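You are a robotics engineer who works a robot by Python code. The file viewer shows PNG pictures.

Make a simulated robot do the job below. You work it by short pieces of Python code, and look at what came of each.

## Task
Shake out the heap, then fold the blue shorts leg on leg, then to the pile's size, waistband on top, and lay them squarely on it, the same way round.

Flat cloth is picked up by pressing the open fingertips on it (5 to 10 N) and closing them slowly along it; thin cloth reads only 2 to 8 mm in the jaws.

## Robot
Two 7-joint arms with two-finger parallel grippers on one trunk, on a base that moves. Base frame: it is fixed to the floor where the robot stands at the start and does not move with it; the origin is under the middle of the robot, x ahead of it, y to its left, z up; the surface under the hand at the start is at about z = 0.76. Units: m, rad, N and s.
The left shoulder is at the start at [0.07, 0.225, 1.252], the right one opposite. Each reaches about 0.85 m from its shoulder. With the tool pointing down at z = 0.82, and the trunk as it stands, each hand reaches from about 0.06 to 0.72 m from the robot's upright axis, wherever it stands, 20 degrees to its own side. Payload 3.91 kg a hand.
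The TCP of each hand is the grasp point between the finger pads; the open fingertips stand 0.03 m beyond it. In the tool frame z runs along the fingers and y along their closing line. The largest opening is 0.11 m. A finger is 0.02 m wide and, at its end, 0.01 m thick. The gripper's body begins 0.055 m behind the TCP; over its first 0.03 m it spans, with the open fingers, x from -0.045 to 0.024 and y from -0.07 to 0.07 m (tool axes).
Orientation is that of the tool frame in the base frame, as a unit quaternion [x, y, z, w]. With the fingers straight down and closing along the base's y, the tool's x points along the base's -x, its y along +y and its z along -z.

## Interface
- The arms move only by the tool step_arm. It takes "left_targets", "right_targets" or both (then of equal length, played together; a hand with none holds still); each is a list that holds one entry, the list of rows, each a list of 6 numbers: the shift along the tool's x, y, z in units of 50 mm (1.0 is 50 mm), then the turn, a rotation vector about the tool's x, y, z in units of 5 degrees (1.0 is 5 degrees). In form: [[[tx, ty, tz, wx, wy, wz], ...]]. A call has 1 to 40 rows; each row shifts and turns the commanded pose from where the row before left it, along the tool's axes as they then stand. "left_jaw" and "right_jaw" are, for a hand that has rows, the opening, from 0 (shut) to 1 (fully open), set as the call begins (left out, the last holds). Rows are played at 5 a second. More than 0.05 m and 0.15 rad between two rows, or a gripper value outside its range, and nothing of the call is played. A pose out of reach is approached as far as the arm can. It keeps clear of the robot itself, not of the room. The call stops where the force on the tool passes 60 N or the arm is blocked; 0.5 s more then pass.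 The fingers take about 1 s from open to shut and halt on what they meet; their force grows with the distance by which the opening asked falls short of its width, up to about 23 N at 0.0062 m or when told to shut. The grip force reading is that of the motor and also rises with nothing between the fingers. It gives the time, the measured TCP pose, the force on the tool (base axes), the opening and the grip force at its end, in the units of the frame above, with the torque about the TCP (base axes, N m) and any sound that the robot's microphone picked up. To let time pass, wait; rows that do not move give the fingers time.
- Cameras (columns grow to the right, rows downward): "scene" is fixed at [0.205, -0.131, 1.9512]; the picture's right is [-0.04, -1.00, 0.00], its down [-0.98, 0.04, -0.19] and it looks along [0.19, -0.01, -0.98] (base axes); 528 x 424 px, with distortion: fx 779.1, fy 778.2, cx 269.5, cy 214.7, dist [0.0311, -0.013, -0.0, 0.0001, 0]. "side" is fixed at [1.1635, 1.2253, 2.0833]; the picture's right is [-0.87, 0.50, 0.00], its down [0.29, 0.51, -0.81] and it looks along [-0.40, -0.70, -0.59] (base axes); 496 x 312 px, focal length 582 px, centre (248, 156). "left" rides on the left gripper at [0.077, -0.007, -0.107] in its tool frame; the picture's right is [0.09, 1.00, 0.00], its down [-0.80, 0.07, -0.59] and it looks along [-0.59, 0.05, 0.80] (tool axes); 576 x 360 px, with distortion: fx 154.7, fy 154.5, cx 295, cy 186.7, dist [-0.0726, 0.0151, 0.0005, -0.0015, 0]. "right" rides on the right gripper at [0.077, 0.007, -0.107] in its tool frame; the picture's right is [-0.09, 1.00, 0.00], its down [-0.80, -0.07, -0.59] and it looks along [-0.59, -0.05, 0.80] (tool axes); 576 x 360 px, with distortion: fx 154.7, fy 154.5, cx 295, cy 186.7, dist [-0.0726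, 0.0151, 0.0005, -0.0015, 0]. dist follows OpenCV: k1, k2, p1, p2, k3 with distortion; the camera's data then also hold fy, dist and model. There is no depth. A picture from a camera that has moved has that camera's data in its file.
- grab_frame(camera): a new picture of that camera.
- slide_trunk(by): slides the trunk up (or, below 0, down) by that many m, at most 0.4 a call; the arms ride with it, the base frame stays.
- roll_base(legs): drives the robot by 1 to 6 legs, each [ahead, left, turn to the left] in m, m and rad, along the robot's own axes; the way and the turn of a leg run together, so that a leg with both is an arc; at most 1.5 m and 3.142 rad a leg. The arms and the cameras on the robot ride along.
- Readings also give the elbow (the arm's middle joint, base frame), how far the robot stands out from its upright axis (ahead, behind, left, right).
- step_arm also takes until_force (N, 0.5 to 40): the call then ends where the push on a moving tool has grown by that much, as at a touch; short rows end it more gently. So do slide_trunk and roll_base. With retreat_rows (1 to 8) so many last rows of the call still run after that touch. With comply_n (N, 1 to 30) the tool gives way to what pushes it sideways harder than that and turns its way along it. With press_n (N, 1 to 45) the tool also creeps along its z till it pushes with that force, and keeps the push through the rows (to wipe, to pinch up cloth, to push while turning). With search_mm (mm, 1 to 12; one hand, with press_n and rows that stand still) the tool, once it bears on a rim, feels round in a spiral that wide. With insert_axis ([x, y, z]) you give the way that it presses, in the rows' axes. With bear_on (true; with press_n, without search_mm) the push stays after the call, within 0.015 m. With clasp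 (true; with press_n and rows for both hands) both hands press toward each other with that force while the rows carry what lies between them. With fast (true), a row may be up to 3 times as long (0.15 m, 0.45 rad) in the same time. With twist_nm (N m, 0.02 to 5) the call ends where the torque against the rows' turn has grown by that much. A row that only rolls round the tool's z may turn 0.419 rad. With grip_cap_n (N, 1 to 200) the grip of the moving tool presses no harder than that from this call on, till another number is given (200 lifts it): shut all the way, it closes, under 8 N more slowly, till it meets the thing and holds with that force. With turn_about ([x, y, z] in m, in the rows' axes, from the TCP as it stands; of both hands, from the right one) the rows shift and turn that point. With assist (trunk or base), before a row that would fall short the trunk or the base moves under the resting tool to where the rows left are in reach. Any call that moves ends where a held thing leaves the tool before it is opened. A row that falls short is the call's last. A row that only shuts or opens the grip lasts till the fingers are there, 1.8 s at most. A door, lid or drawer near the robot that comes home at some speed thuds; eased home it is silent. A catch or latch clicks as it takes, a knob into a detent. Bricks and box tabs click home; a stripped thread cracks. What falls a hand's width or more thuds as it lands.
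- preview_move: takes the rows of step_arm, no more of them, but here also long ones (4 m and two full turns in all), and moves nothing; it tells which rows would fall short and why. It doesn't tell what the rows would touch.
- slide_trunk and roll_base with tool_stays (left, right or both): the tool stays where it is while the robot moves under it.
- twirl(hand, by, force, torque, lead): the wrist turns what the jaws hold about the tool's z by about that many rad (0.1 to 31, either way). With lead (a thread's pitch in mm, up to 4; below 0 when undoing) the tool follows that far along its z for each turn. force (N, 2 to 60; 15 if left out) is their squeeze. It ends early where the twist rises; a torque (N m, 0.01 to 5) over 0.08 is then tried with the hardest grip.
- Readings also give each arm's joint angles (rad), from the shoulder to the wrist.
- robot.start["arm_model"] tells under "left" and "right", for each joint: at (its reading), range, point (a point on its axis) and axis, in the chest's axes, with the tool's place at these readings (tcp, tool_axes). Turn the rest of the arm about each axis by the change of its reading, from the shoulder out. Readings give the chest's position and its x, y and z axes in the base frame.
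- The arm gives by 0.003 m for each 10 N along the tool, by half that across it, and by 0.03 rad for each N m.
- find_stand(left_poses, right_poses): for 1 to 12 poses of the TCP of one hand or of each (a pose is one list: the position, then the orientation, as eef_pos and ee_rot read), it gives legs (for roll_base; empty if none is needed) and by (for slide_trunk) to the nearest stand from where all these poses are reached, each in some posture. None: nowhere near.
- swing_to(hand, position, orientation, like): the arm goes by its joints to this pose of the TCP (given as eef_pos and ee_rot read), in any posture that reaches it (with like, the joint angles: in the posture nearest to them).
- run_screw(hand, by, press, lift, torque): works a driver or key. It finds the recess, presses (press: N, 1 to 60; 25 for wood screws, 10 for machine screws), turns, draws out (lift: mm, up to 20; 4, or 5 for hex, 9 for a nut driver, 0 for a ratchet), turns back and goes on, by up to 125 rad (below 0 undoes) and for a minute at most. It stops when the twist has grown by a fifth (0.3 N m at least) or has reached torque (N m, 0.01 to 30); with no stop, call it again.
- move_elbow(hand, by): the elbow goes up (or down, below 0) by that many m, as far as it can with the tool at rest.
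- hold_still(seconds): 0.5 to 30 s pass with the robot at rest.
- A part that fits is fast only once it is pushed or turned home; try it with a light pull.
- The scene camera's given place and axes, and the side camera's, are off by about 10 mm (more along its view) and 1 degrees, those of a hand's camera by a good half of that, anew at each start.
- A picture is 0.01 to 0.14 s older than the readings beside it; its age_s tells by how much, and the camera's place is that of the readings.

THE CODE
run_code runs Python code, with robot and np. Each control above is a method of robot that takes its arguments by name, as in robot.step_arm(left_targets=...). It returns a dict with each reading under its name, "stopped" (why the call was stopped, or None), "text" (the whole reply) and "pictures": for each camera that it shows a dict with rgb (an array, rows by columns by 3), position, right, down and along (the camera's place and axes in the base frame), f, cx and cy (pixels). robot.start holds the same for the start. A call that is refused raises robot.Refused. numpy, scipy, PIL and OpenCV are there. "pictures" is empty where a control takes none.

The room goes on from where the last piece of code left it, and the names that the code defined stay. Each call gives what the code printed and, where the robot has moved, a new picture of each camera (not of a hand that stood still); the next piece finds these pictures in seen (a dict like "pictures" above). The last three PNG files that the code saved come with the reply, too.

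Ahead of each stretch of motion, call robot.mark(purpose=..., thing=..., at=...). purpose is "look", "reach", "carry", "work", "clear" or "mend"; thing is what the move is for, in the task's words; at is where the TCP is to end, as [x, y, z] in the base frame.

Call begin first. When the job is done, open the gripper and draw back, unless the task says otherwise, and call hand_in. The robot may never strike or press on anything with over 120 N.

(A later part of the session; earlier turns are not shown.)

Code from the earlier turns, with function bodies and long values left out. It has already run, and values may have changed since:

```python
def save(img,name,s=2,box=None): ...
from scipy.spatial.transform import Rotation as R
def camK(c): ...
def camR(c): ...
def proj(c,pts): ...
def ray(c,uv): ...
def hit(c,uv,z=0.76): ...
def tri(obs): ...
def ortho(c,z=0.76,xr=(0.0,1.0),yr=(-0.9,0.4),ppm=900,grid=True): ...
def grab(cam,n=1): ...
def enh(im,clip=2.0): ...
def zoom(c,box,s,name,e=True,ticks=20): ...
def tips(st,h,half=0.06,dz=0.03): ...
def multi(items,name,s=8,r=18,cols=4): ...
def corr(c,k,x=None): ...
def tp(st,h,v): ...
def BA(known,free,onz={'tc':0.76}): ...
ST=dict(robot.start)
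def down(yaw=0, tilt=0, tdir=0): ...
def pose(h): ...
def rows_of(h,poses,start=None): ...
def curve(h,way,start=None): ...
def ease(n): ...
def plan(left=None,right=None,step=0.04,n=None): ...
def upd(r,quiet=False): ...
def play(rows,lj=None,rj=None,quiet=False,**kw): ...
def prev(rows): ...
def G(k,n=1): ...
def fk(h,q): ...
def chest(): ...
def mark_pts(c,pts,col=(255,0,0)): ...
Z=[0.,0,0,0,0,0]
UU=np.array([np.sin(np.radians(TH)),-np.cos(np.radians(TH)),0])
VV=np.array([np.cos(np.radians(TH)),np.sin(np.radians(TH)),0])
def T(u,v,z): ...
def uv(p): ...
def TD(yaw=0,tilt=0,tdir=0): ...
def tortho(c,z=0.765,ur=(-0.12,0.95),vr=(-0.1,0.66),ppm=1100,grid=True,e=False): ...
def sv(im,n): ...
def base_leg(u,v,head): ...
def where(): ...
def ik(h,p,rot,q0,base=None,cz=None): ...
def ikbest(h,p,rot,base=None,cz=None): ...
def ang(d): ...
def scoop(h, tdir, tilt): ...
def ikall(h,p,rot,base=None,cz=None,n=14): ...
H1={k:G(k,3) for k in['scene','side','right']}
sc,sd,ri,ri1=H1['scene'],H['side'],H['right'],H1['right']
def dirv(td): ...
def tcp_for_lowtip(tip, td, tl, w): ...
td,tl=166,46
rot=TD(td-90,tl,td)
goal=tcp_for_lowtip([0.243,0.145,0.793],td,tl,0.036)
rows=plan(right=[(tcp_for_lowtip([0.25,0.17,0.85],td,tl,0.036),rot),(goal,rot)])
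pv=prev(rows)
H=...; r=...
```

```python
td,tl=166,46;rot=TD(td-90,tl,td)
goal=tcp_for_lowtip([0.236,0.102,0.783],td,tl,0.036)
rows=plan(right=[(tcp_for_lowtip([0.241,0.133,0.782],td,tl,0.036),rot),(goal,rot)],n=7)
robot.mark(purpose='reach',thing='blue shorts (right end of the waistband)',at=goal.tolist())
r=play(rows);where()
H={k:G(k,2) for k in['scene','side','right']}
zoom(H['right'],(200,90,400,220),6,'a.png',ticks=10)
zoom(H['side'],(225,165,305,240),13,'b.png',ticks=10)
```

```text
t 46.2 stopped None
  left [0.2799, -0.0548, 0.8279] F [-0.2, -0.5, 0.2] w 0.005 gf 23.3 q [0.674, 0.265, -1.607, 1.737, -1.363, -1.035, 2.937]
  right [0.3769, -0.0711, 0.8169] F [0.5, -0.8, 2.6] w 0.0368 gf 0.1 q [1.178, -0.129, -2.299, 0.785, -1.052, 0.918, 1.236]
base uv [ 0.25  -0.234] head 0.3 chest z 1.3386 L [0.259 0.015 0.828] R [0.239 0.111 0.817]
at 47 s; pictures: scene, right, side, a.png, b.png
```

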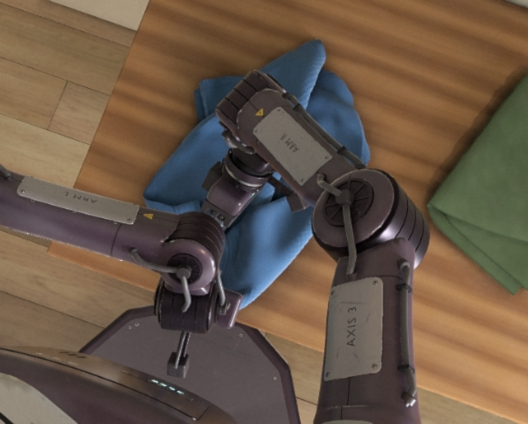

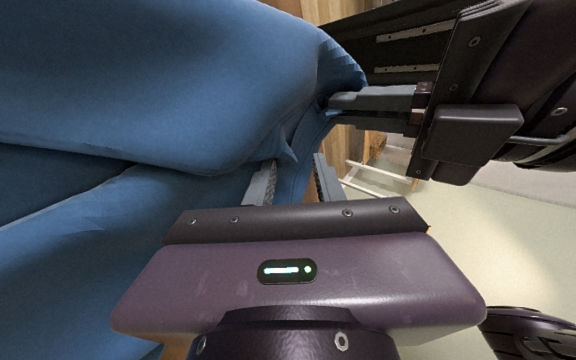

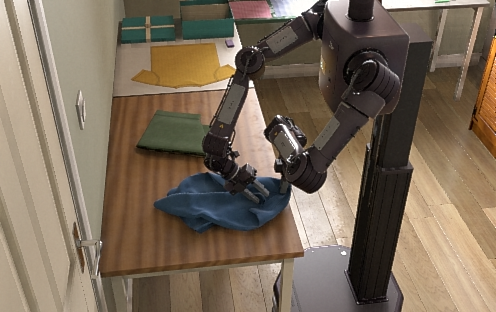

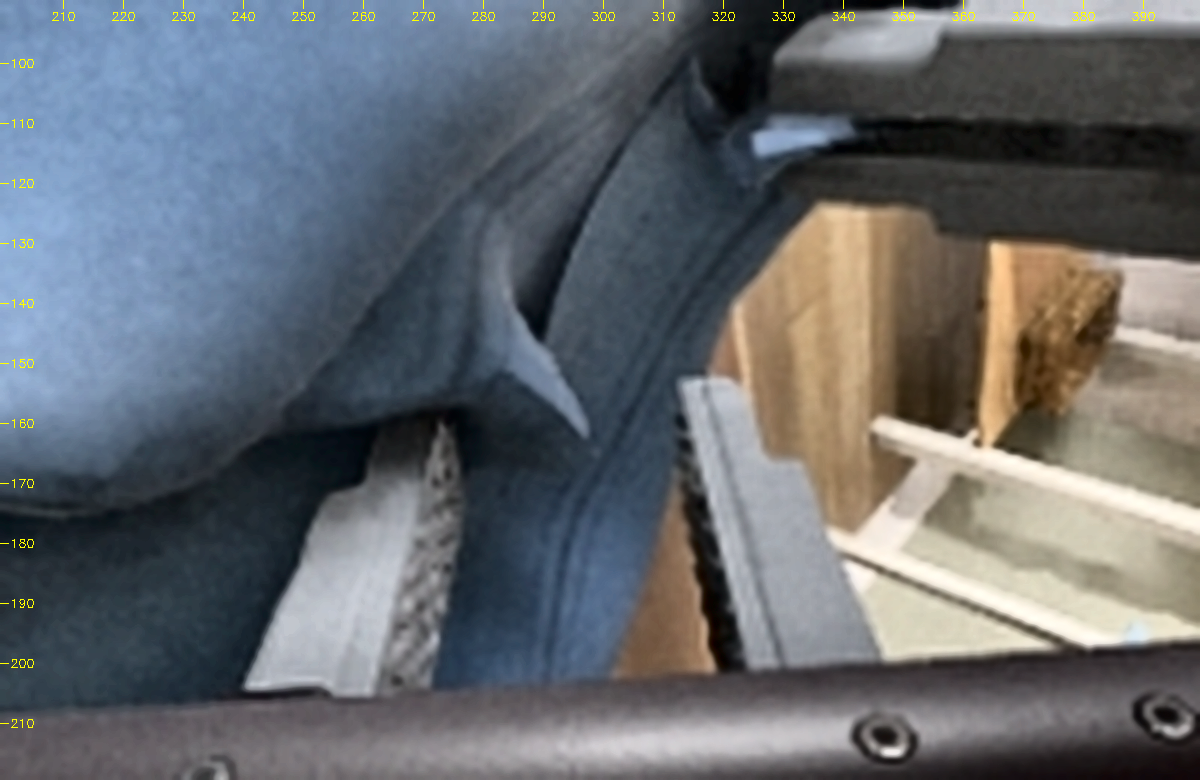

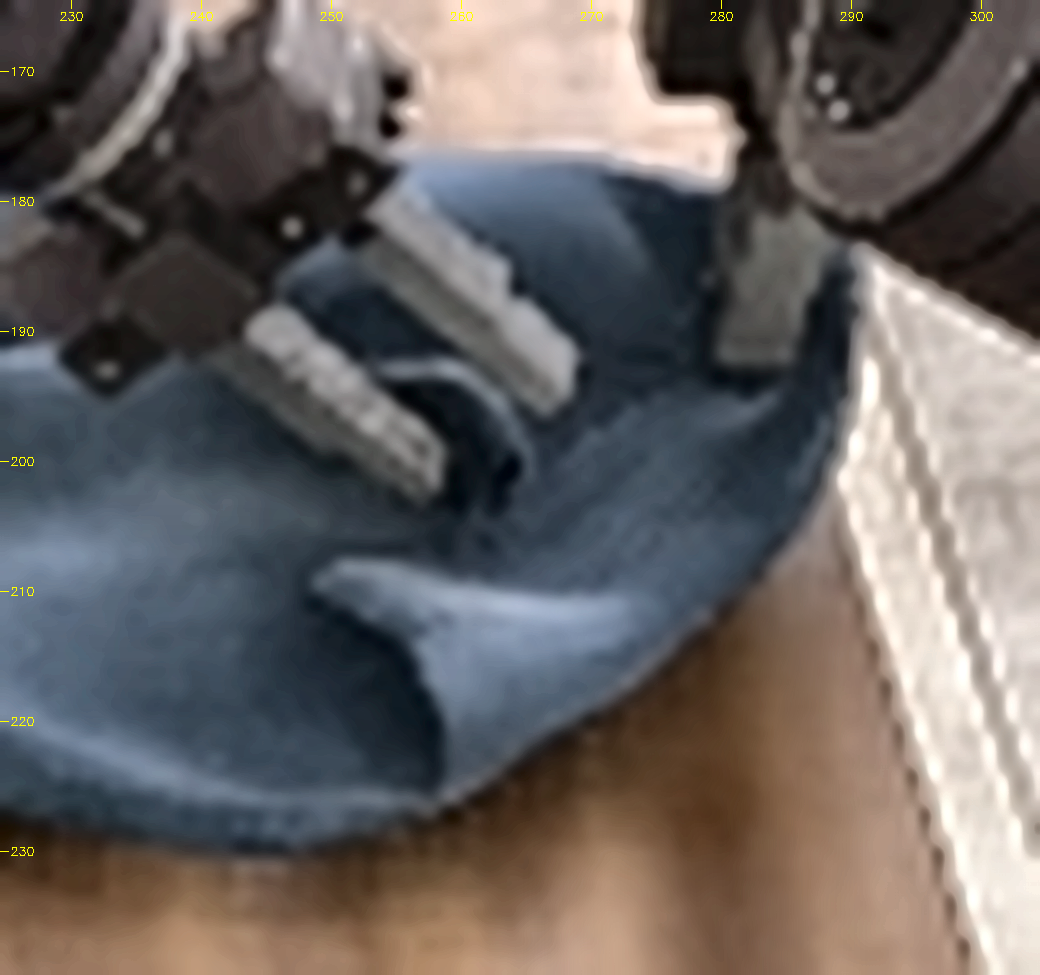

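```python
goal=tcp_for_lowtip([0.233,0.092,0.782],td,tl,0.036)
rows=plan(right=[(goal,rot)],n=2)
play(rows,quiet=True)
r=play({'right':[Z]},rj=0.0);where()
H={k:G(k,2) for k in['scene','side','right']}
zoom(H['right'],(200,90,400,220),6,'a.png',ticks=10)
zoom(H['side'],(225,165,305,240),13,'b.png',ticks=10)
```

```text
t 48.6 stopped None
  left [0.2799, -0.0548, 0.8279] F [-0.3, -0.7, 0.3] w 0.005 gf 22.7 q [0.674, 0.265, -1.607, 1.737, -1.363, -1.035, 2.937]
  right [0.3681, -0.0637, 0.8164] F [0.2, -1.7, 0.8] w 0.0024 gf 23.6 q [1.171, -0.12, -2.272, 0.819, -1.063, 0.88, 1.255]
base uv [ 0.25  -0.234] head 0.3 chest z 1.3386 L [0.259 0.015 0.828] R [0.235 0.1   0.816]
at 49 s; pictures: scene, right, side, a.png, b.png
```

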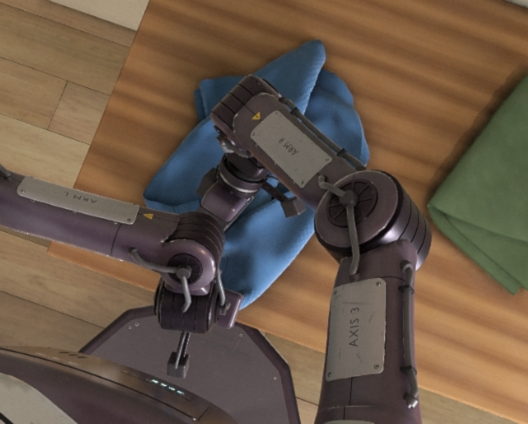

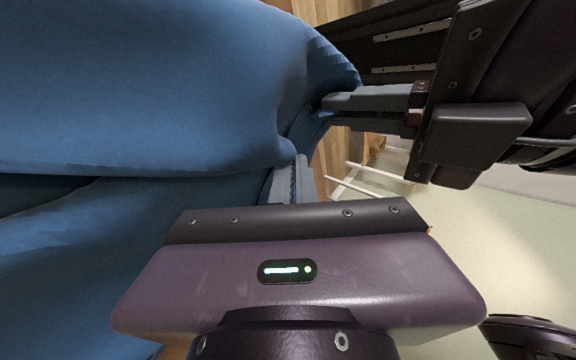

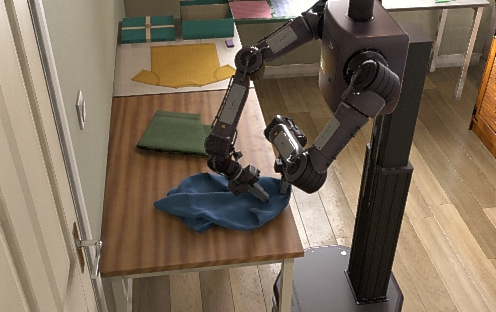

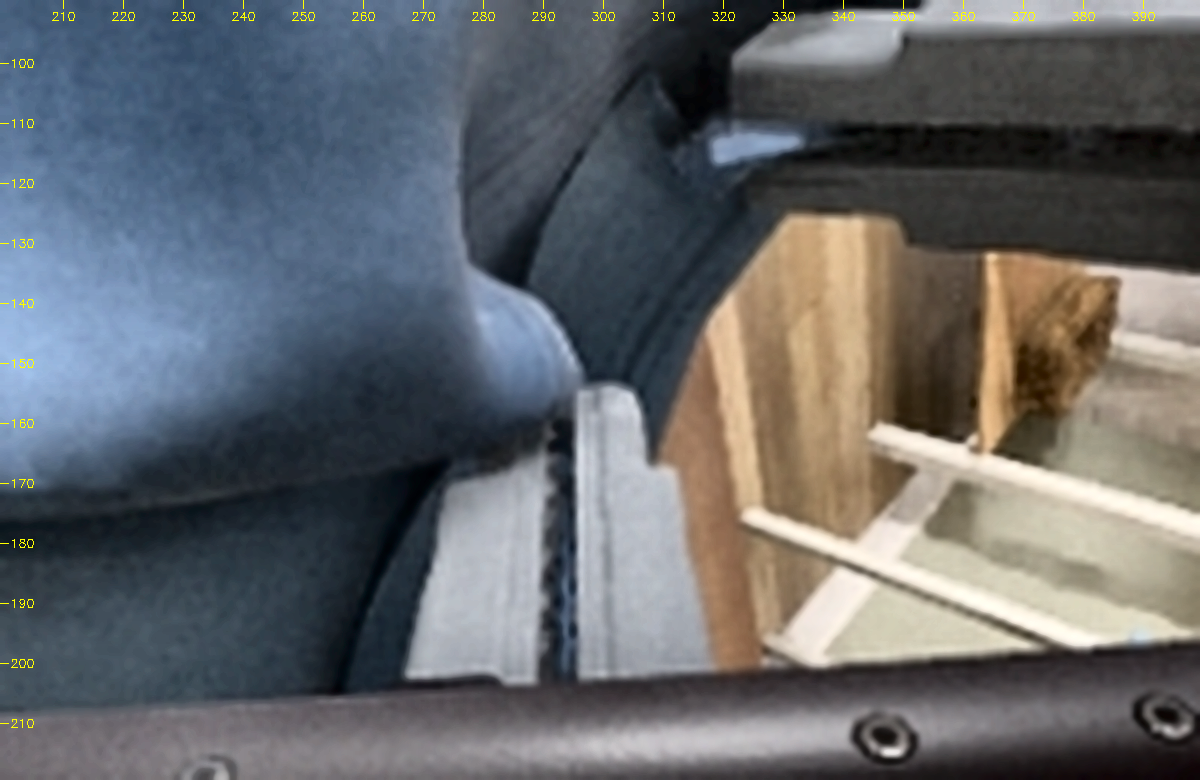

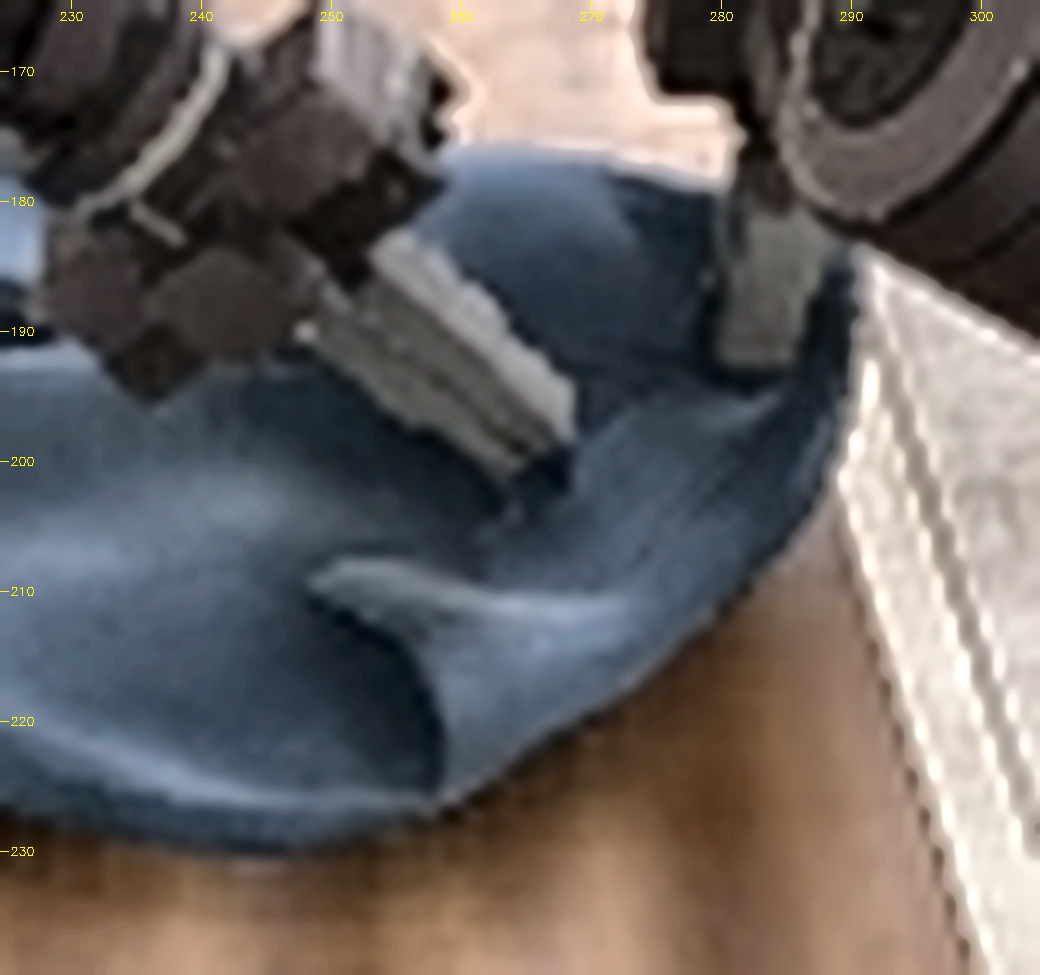

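```python
rowsR=plan(right=[(T(0.275,0.11,0.85),TD(90,35,160)),(T(0.375,0.10,0.865),TD(135,12,120))],step=0.03)
pv=prev(rowsR)
tdL,tlL=198,46;rotL=TD(tdL+90,tlL,tdL)
hov=tcp_for_lowtip([0.165,0.19,0.85],tdL,tlL,0.036)
if 'every row' in pv['text']:
    robot.mark(purpose='work',thing='blue shorts (open out the waistband)',at=T(0.375,0.10,0.865).tolist())
    r=play(rowsR);where()
    rowsL=plan(left=[(T(0.255,0.02,0.89),TD(0,5,0)),(T(0.17,0.13,0.93),TD(-40,15,200)),(hov,rotL)])
    pv=prev(rowsL)
    H={k:G(k,1) for k in['scene','side','right']}
    zoom(H['side'],(215,150,305,240),11,'b.png',ticks=10)
```

```text
every row is in reach
t 52.2 stopped None
  left [0.2808, -0.0598, 0.8298] F [2.9, -10.4, 2.2] w 0.0053 gf 22.7 q [0.675, 0.265, -1.602, 1.74, -1.349, -1.037, 2.934]
  right [0.3129, -0.1895, 0.864] F [-4.6, 8.4, -3.1] w 0.0024 gf 22.7 q [1.4, 0.7, -2.166, 1.922, -0.796, -0.169, 0.328]
base uv [ 0.25  -0.234] head 0.3 chest z 1.3384 L [0.263 0.018 0.83 ] R [0.373 0.095 0.864]
left hand would fall short: row 6, 7, 8, 9, 10, 11, 12, 13, 14, 15, 16 (row 6: the arm would meet the robot's body; short by 0.026 m and 0.105 rad; another posture of the arm reaches the last pose; with assist the robot looks for a place from which the rows are in reach)
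at 52 s; pictures: scene, right, left, side, b.png
```

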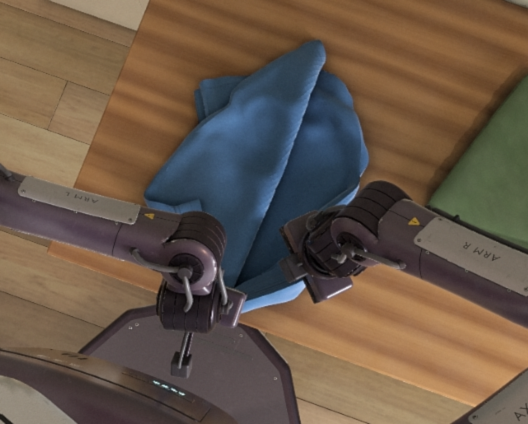

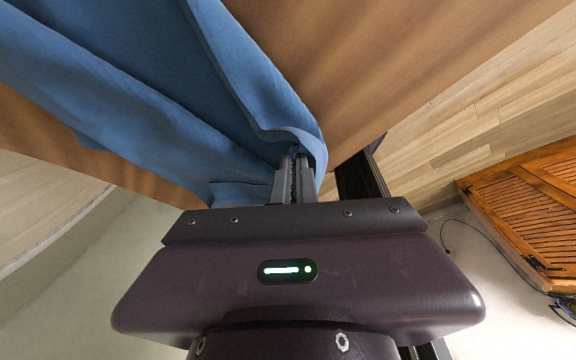

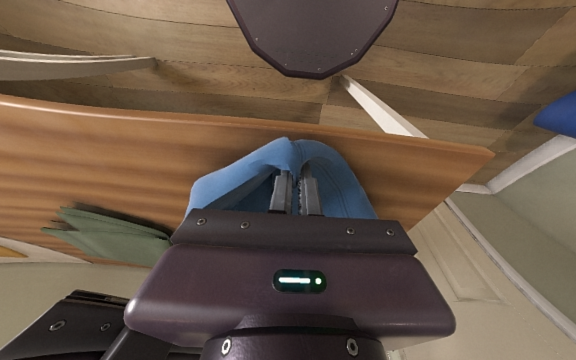

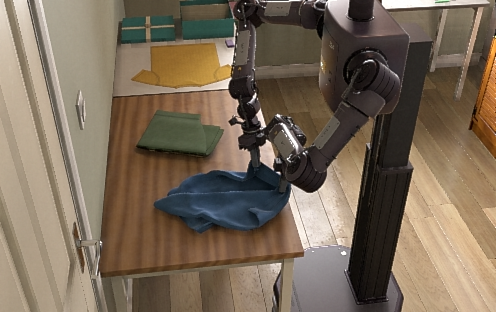

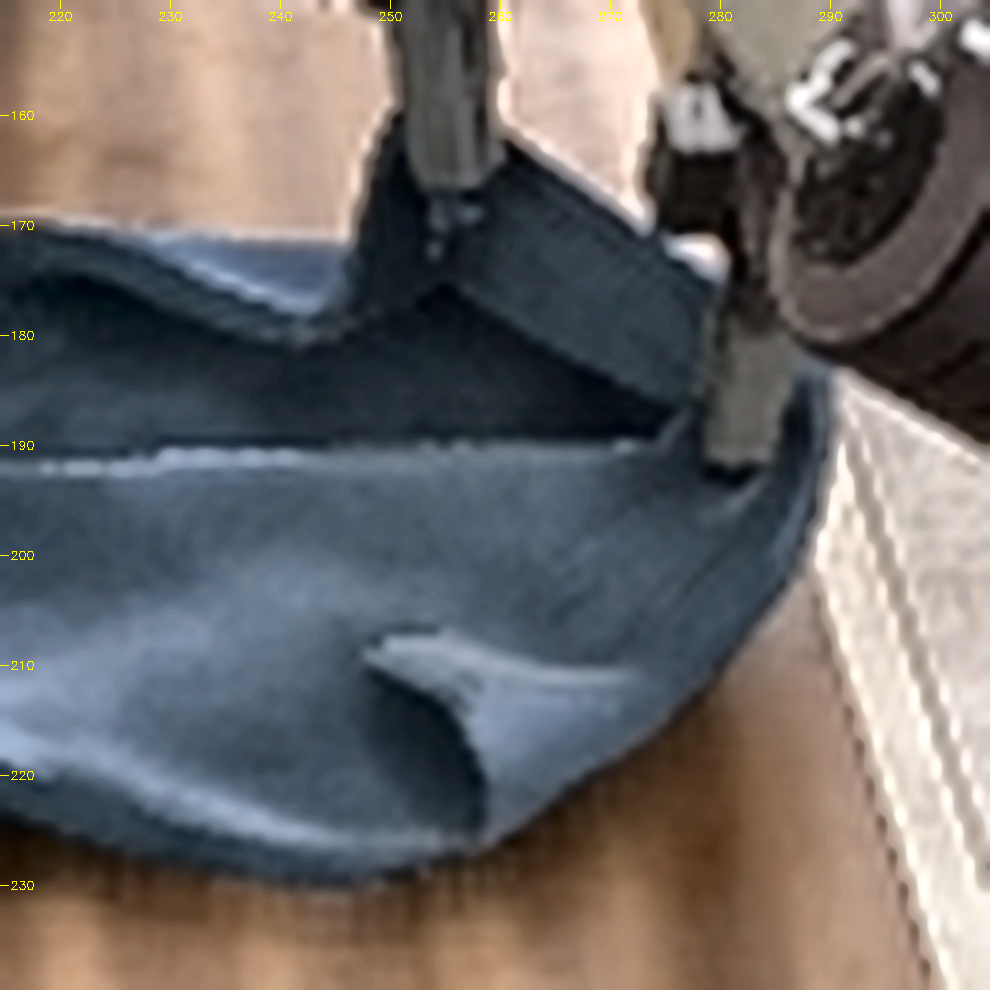

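```python
cands={
 'a':[(T(0.255,0.02,0.875),TD(0,8,0)),(T(0.17,0.12,0.90),TD(-20,10,-60)),(T(0.12,0.24,0.90),TD(-50,10,-100)),(hov,rotL)],
 'b':[(T(0.255,0.02,0.875),TD(0,8,0)),(T(0.18,0.16,0.90),TD(-20,25,-40)),(T(0.14,0.26,0.90),TD(-60,25,-100)),(hov,rotL)],
 'c':[(T(0.255,0.02,0.875),TD(0,8,0)),(T(0.16,0.08,0.89),TD(-30,25,-80)),(T(0.14,0.17,0.89),TD(-60,35,-120)),(hov,rotL)],
 'd':[(T(0.255,0.02,0.875),TD(0,8,0)),(T(0.18,0.18,0.89),TD(-20,5,0)),(T(0.15,0.28,0.89),TD(-50,0,0)),(hov,rotL)]}
for k,w in cands.items():
    rows=plan(left=w);print(k,len(rows['left']));pv=prev(rows)
```

```text
a 17
left hand would fall short: row 7, 8, 9, 10, 11, 12, 13, 14, 15, 16, 17 (row 7: the arm would meet the robot's body; short by 0.04 m and 0.122 rad; another posture of the arm reaches the last pose; with assist the robot looks for a place from which the rows are in reach)
b 20
every row is in reach
c 17
every row is in reach
d 20
left hand would fall short: row 9, 10, 11, 12, 13, 14, 15, 16, 17, 18, 19 (row 9: the arm would meet the robot's body; short by 0.028 m and 0.105 rad; another posture of the arm reaches the last pose; with assist the robot looks for a place from which the rows are in reach)
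at 52 s; pictures: scene, side
```

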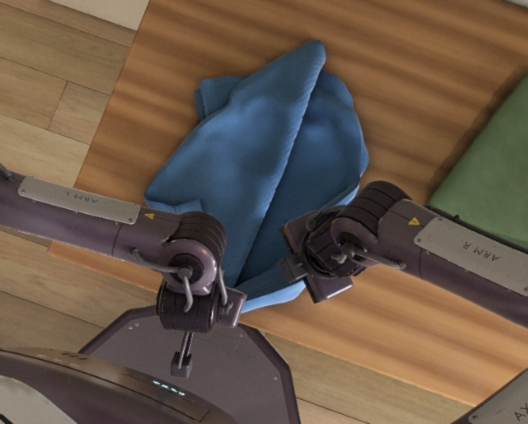

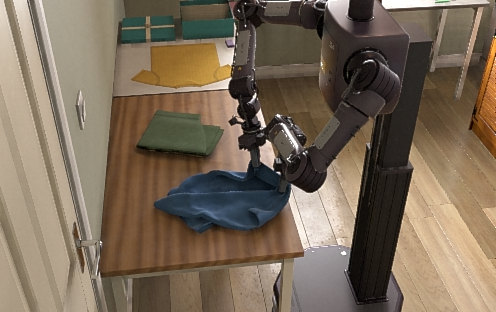

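```python
robot.mark(purpose='clear',thing='blue shorts (middle of the waistband)',at=T(0.255,0.02,0.875).tolist())
play(plan(right=[(T(0.362,0.088,0.855),TD(135,12,120))],n=2),quiet=True)
play({'left':[Z]},lj=0.33)
rows=plan(left=cands['c']);pv=prev(rows)
if 'every row' in pv['text']:
    robot.mark(purpose='reach',thing='blue shorts (left end of the waistband)',at=hov.tolist())
    r=play(rows);where()
H={k:G(k,3) for k in['scene','side','right','left']}
zoom(H['side'],(215,150,305,240),11,'b.png',ticks=10)
zoom(H['left'],(180,60,420,220),5,'a.png',ticks=10)
zoom(H['scene'],(120,160,300,330),6,'c.png',ticks=10)
```

```text
t 53.7 stopped None
  left [0.2793, -0.0553, 0.8277] F [-0.9, -0.9, 1.1] w 0.0361 gf 0.0 q [0.672, 0.269, -1.607, 1.738, -1.356, -1.035, 2.934]
  right [0.3132, -0.182, 0.8553] F [-0.3, -0.1, -1.6] w 0.0022 gf 22.5 q [1.375, 0.653, -2.164, 1.906, -0.805, -0.218, 0.367]
every row is in reach
t 59.0 stopped None
  left [0.4882, -0.0333, 0.8841] F [-1.8, -1.7, -1.5] w 0.0361 gf 0.0 q [1.267, -0.124, -2.485, 0.492, -1.426, 1.246, 0.763]
  right [0.3133, -0.1813, 0.8557] F [-2.3, -0.9, -1.7] w 0.0022 gf 22.4 q [1.377, 0.653, -2.164, 1.913, -0.805, -0.222, 0.372]
base uv [ 0.25  -0.234] head 0.3 chest z 1.3381 L [0.163 0.201 0.884] R [0.365 0.092 0.856]
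at 59 s; pictures: scene, right, left, side, b.png, a.png, c.png
```

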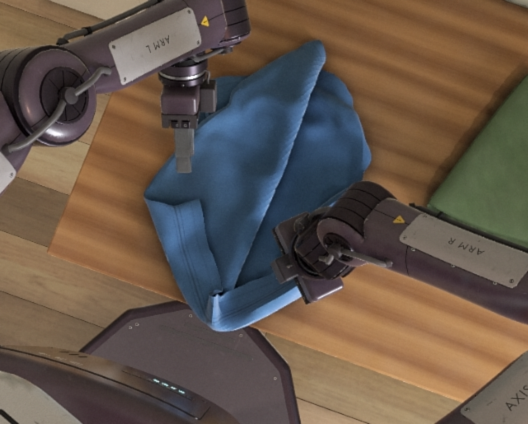

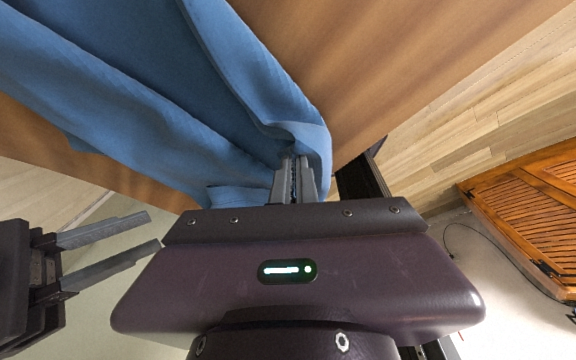

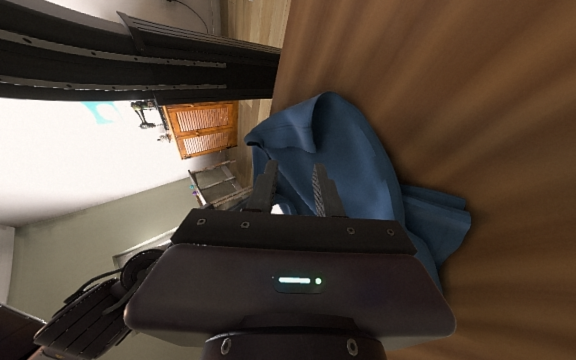

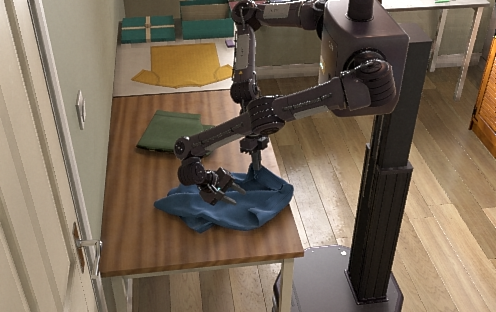

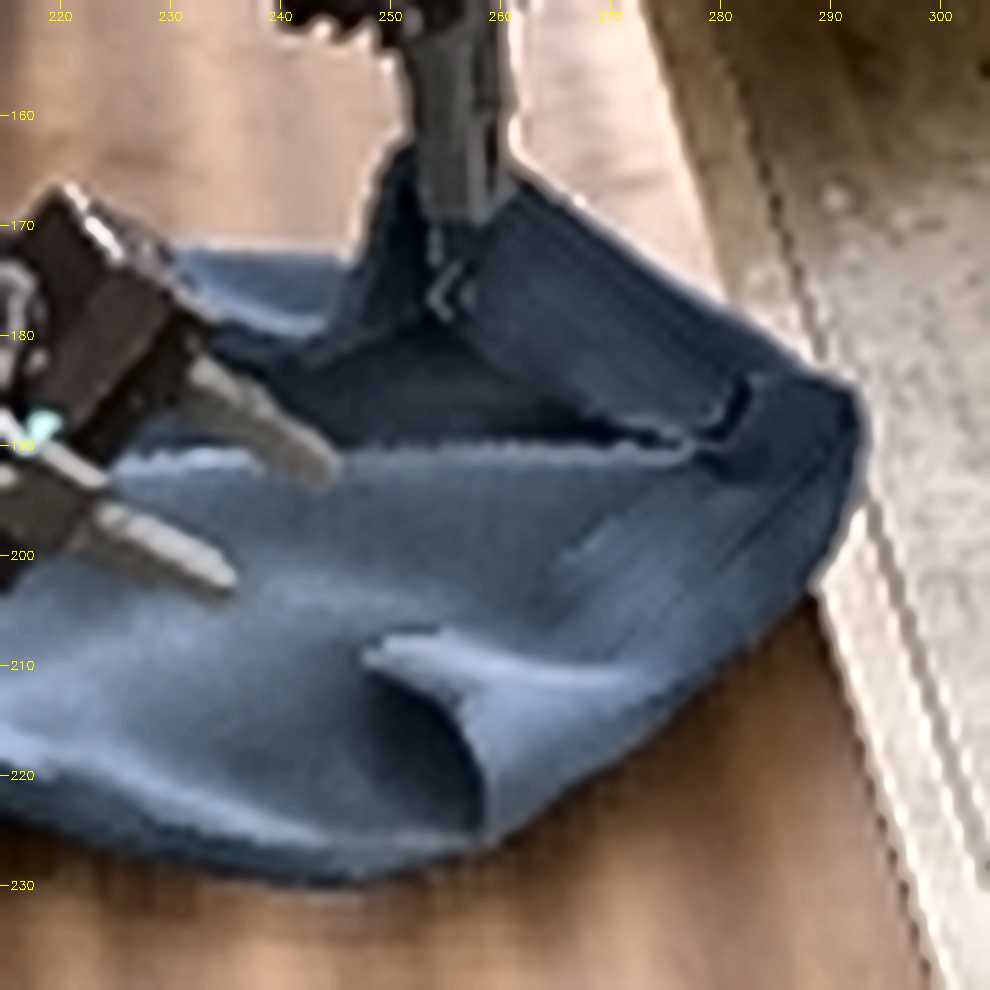

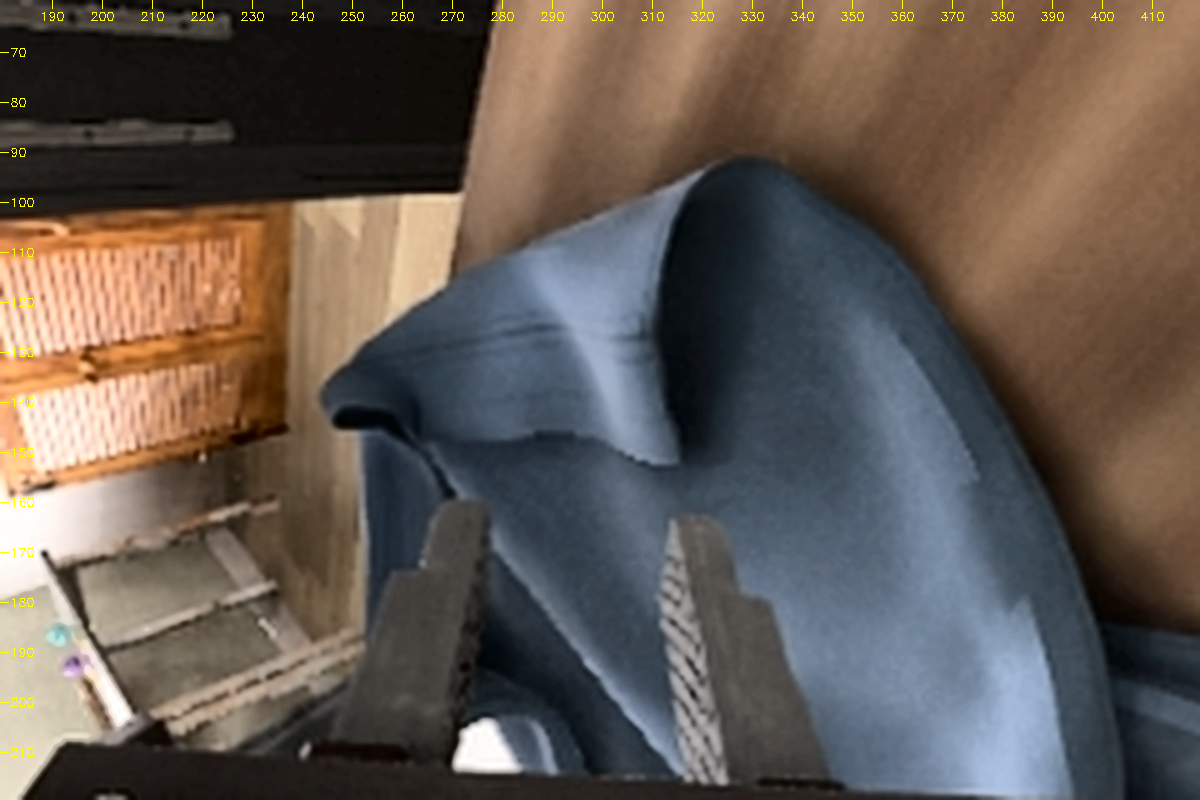

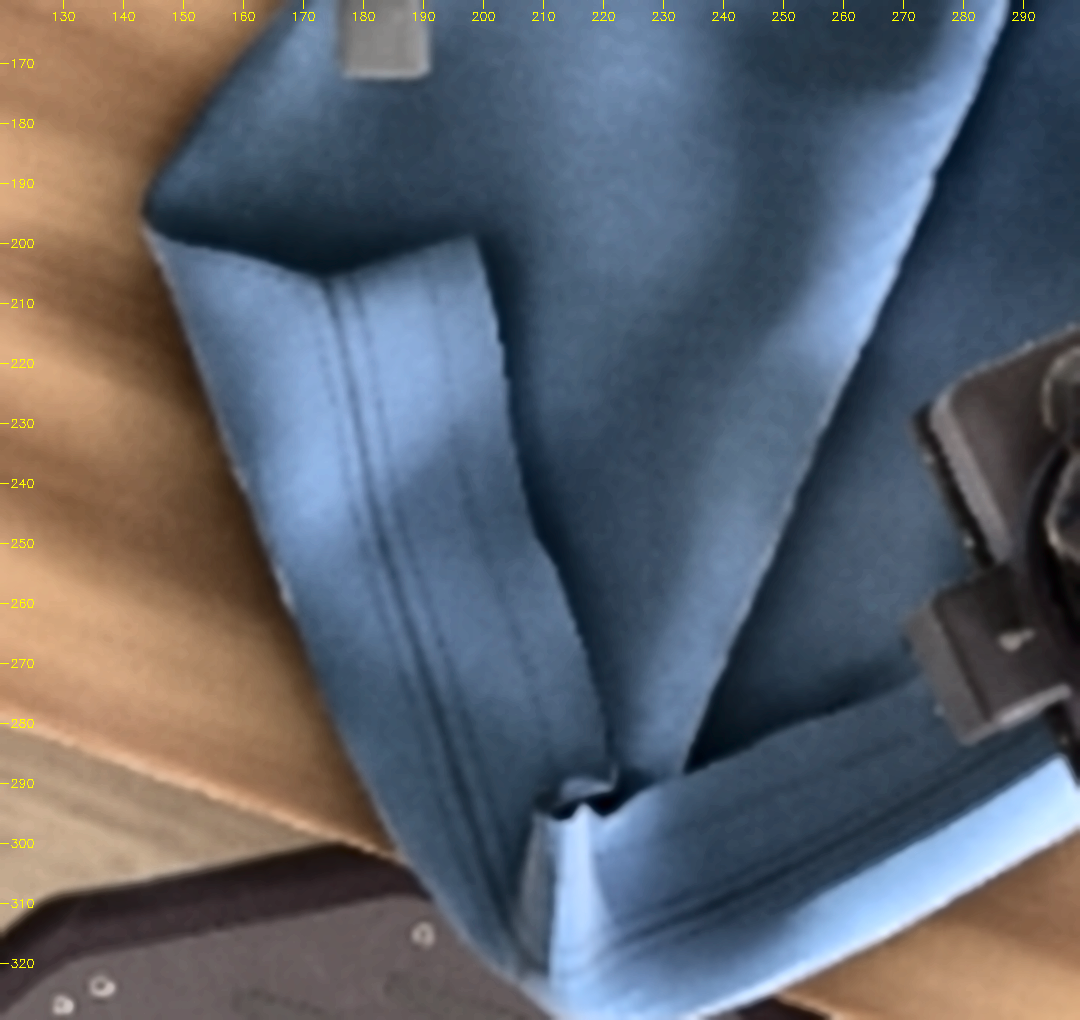

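```python
sc,sd,le=H['scene'],H['side'],H['left']
Q={}
for n,o in {'Lcorner':[(sc,(198.5,199)),(sd,(248,209)),(le,(315.5,152.5))],
  'Lseam':[(sc,(174,206)),(sd,(256.5,214.5)),(le,(310,127))]}.items():
    p,e=tri(o);Q[n]=uv(p);print(n,uv(p).round(3),[x.tolist() for x in e])
mid=0.55*Q['Lcorner']+0.45*Q['Lseam'];d=dirv(tdL)
t0=np.r_[mid[:2]-0.018*d,0.780];t1=np.r_[mid[:2]+0.026*d,0.779];print(t0,t1)
goal=tcp_for_lowtip(t1,tdL,tlL,0.036)
rows=plan(left=[(tcp_for_lowtip(t0+np.r_[-0.012*d,0.015],tdL,tlL,0.036),rotL),(tcp_for_lowtip(t0,tdL,tlL,0.036),rotL),(goal,rotL)],n=11)
pv=prev(rows)
if 'every row' in pv['text'] and abs(Q['Lcorner'][2]-0.787)<0.007:
    robot.mark(purpose='reach',thing='blue shorts (left end of the waistband)',at=goal.tolist())
    r=play(rows);where()
    H={k:G(k,2) for k in['side','left']}
    zoom(H['side'],(225,175,305,240),13,'b.png',ticks=10)
    zoom(H['left'],(200,90,400,220),6,'a.png',ticks=10)
```

```text
Lcorner [0.195 0.15  0.784] [[0.3, 0.9], [-1.2, 0.1], [-1.3, -1.7]]
Lseam [0.164 0.126 0.786] [[0.3, 1.6], [-1.2, -0.4], [0.2, -2.4]]
[0.1756851  0.15636007 0.78      ] [0.18928185 0.11451359 0.779     ]
every row is in reach
t 61.7 stopped None
  left [0.4054, -0.0255, 0.8129] F [-0.9, -1.1, -1.4] w 0.0361 gf 0.0 q [1.154, 0.075, -2.154, 0.843, -1.199, 0.782, 1.061]
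  right [0.3131, -0.1816, 0.8557] F [-2.6, -0.8, -2.1] w 0.0022 gf 23.3 q [1.379, 0.654, -2.164, 1.913, -0.806, -0.22, 0.372]
base uv [ 0.25  -0.234] head 0.3 chest z 1.3376 L [0.186 0.121 0.813] R [0.365 0.092 0.856]
at 62 s; pictures: scene, left, side, b.png, a.png
```

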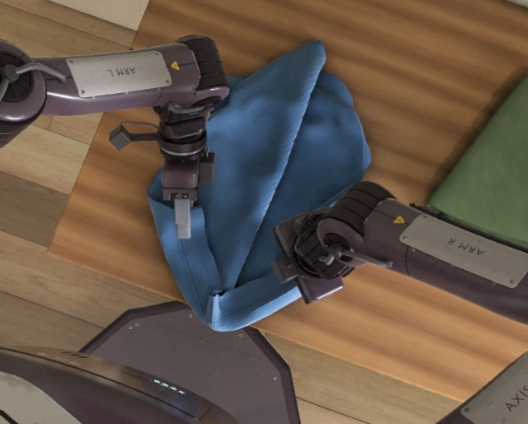

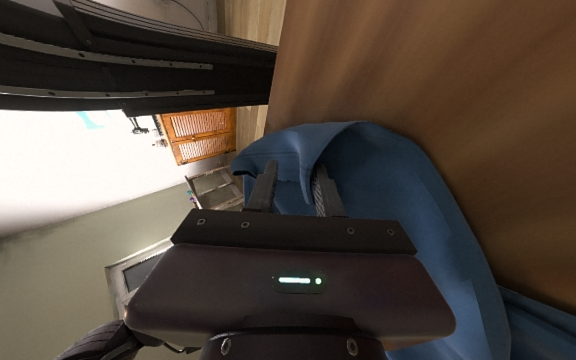

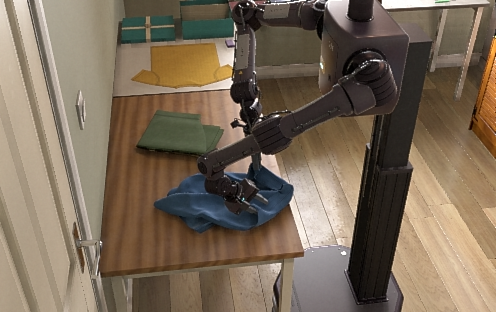

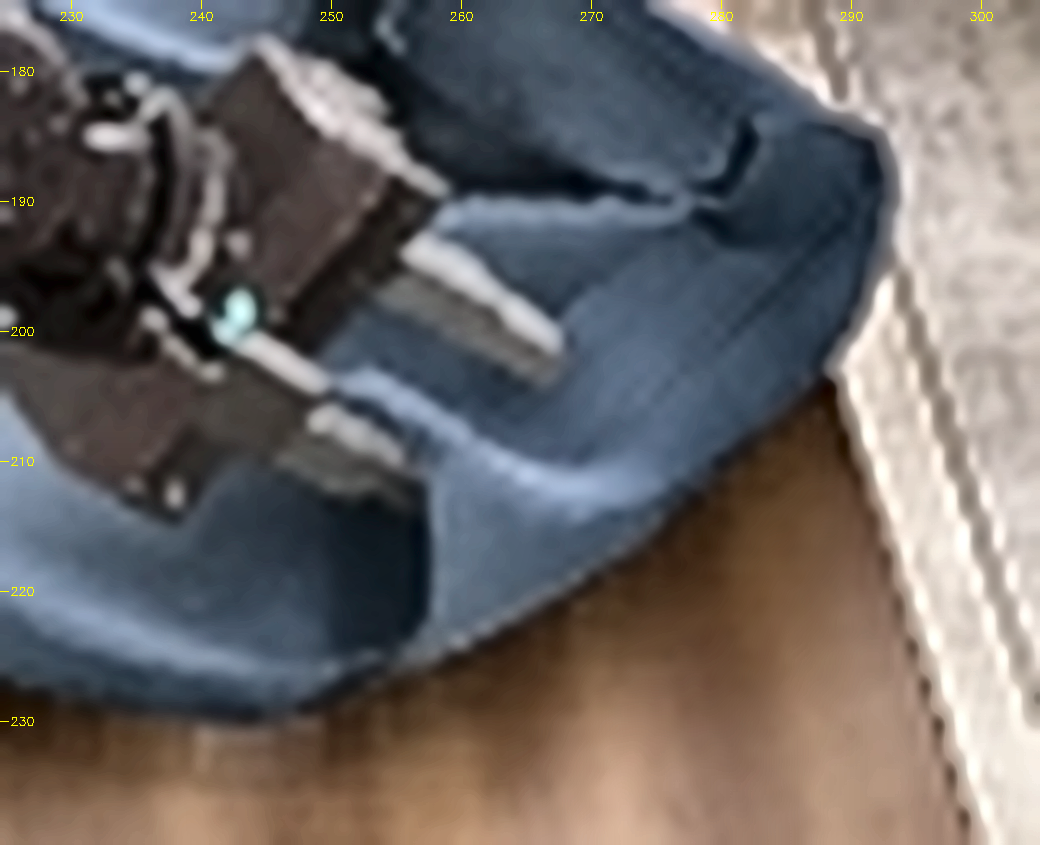

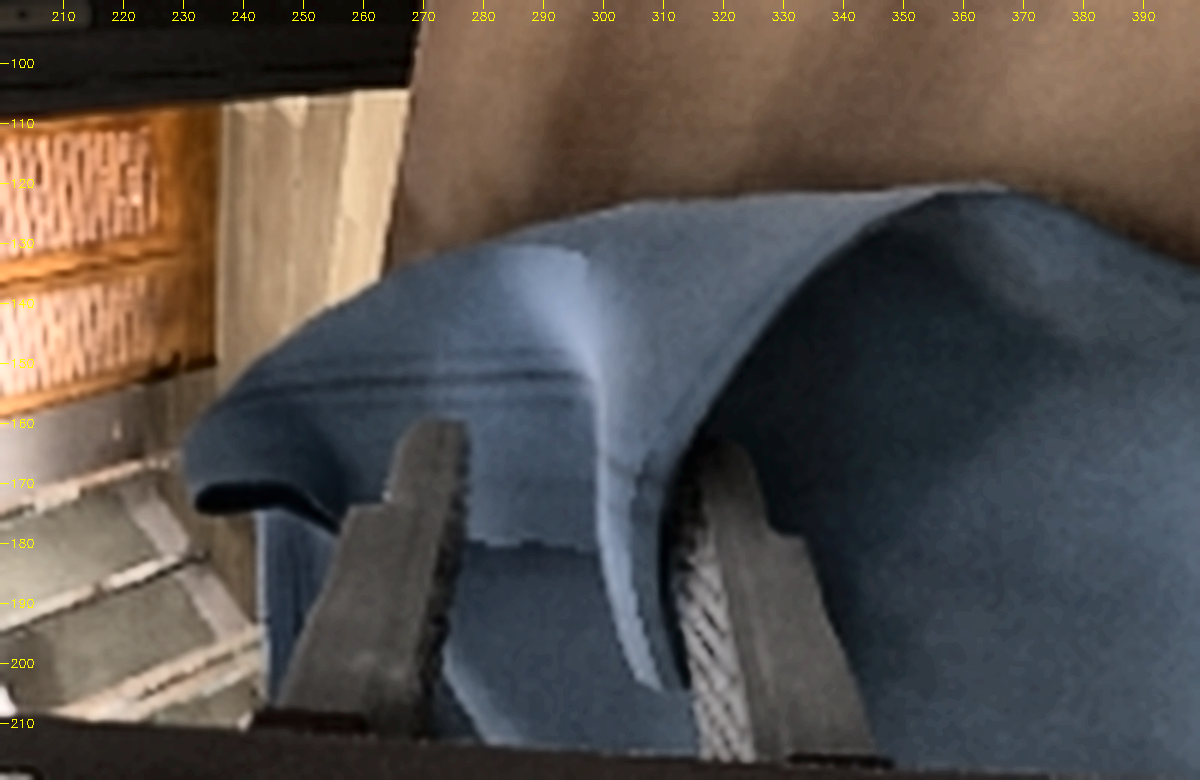

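```python
r=play({'left':[Z]},lj=0.0)
def hang(h,phi,inw=50):
    b=TD(-90,inw,-90) if h=='left' else TD(90,inw,90)
    return R.from_rotvec(UU*np.radians(phi))*b
z=hang('left',40).apply([0,0,1]);print([z@UU,z@VV,z[2]])
UC=0.255
wl=[(T(0.165,0.125,0.88),TD(-80,35,-140)),(T(0.115,0.19,1.03),hang('left',5)),(T(UC-0.155,0.29,1.32),hang('left',30))]
wr=[(T(0.38,0.11,0.90),TD(120,25,100)),(T(0.40,0.19,1.03),hang('right',5)),(T(UC+0.155,0.29,1.32),hang('right',30))]
rowsUp=plan(left=wl,right=wr,step=0.035);print(len(rowsUp['left']))
pv=prev(rowsUp)
```

```text
t 63.4 stopped None
  left [0.4051, -0.025, 0.8128] F [-0.5, -1.6, -0.6] w 0.0032 gf 23.5 q [1.154, 0.077, -2.154, 0.845, -1.199, 0.78, 1.061]
  right [0.3132, -0.1816, 0.8557] F [-2.6, -0.8, -2.1] w 0.0022 gf 22.4 q [1.379, 0.654, -2.164, 1.913, -0.806, -0.22, 0.372]
[np.float64(0.7660444431189781), np.float64(0.413175911166535), np.float64(-0.49240387650610407)]
22
every row is in reach
at 63 s; pictures: scene, left, side
```

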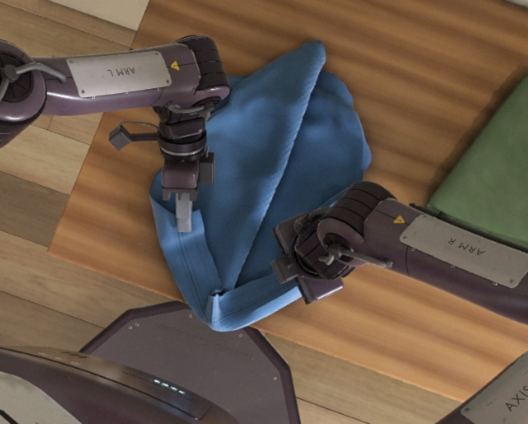

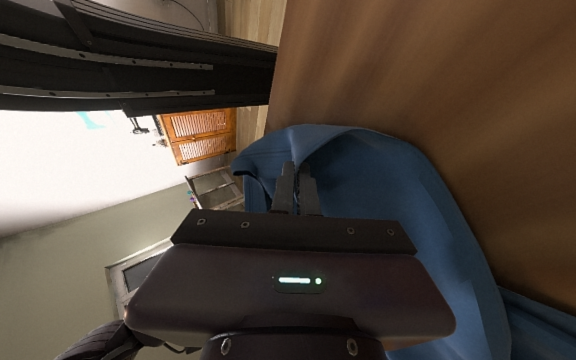

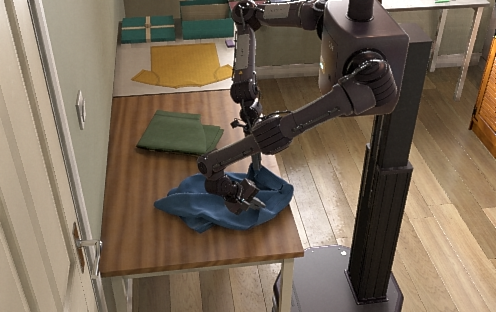

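```python
robot.mark(purpose='work',thing='blue shorts (lift by the waistband to shake out)',at=T(UC,0.29,1.32).tolist())
r=play(rowsUp);where()
H={k:G(k,1) for k in['scene','side','left','right']}
zoom(H['side'],(130,10,310,250),5,'b.png')
```

```text
t 68.6 stopped None
  left [0.5953, -0.0036, 1.3193] F [-0.9, -1.0, 1.0] w 0.0032 gf 22.8 q [1.808, 1.201, -1.414, 1.902, -0.901, 0.529, 0.819]
  right [0.4832, -0.2958, 1.3189] F [-3.5, -2.2, -3.2] w 0.0022 gf 23.5 q [1.963, 1.23, -1.602, 1.906, -0.836, 0.565, 0.826]
base uv [ 0.25  -0.234] head 0.3 chest z 1.3379 L [0.097 0.29  1.319] R [0.41  0.292 1.319]
at 71 s; pictures: scene, right, left, side, b.png
```

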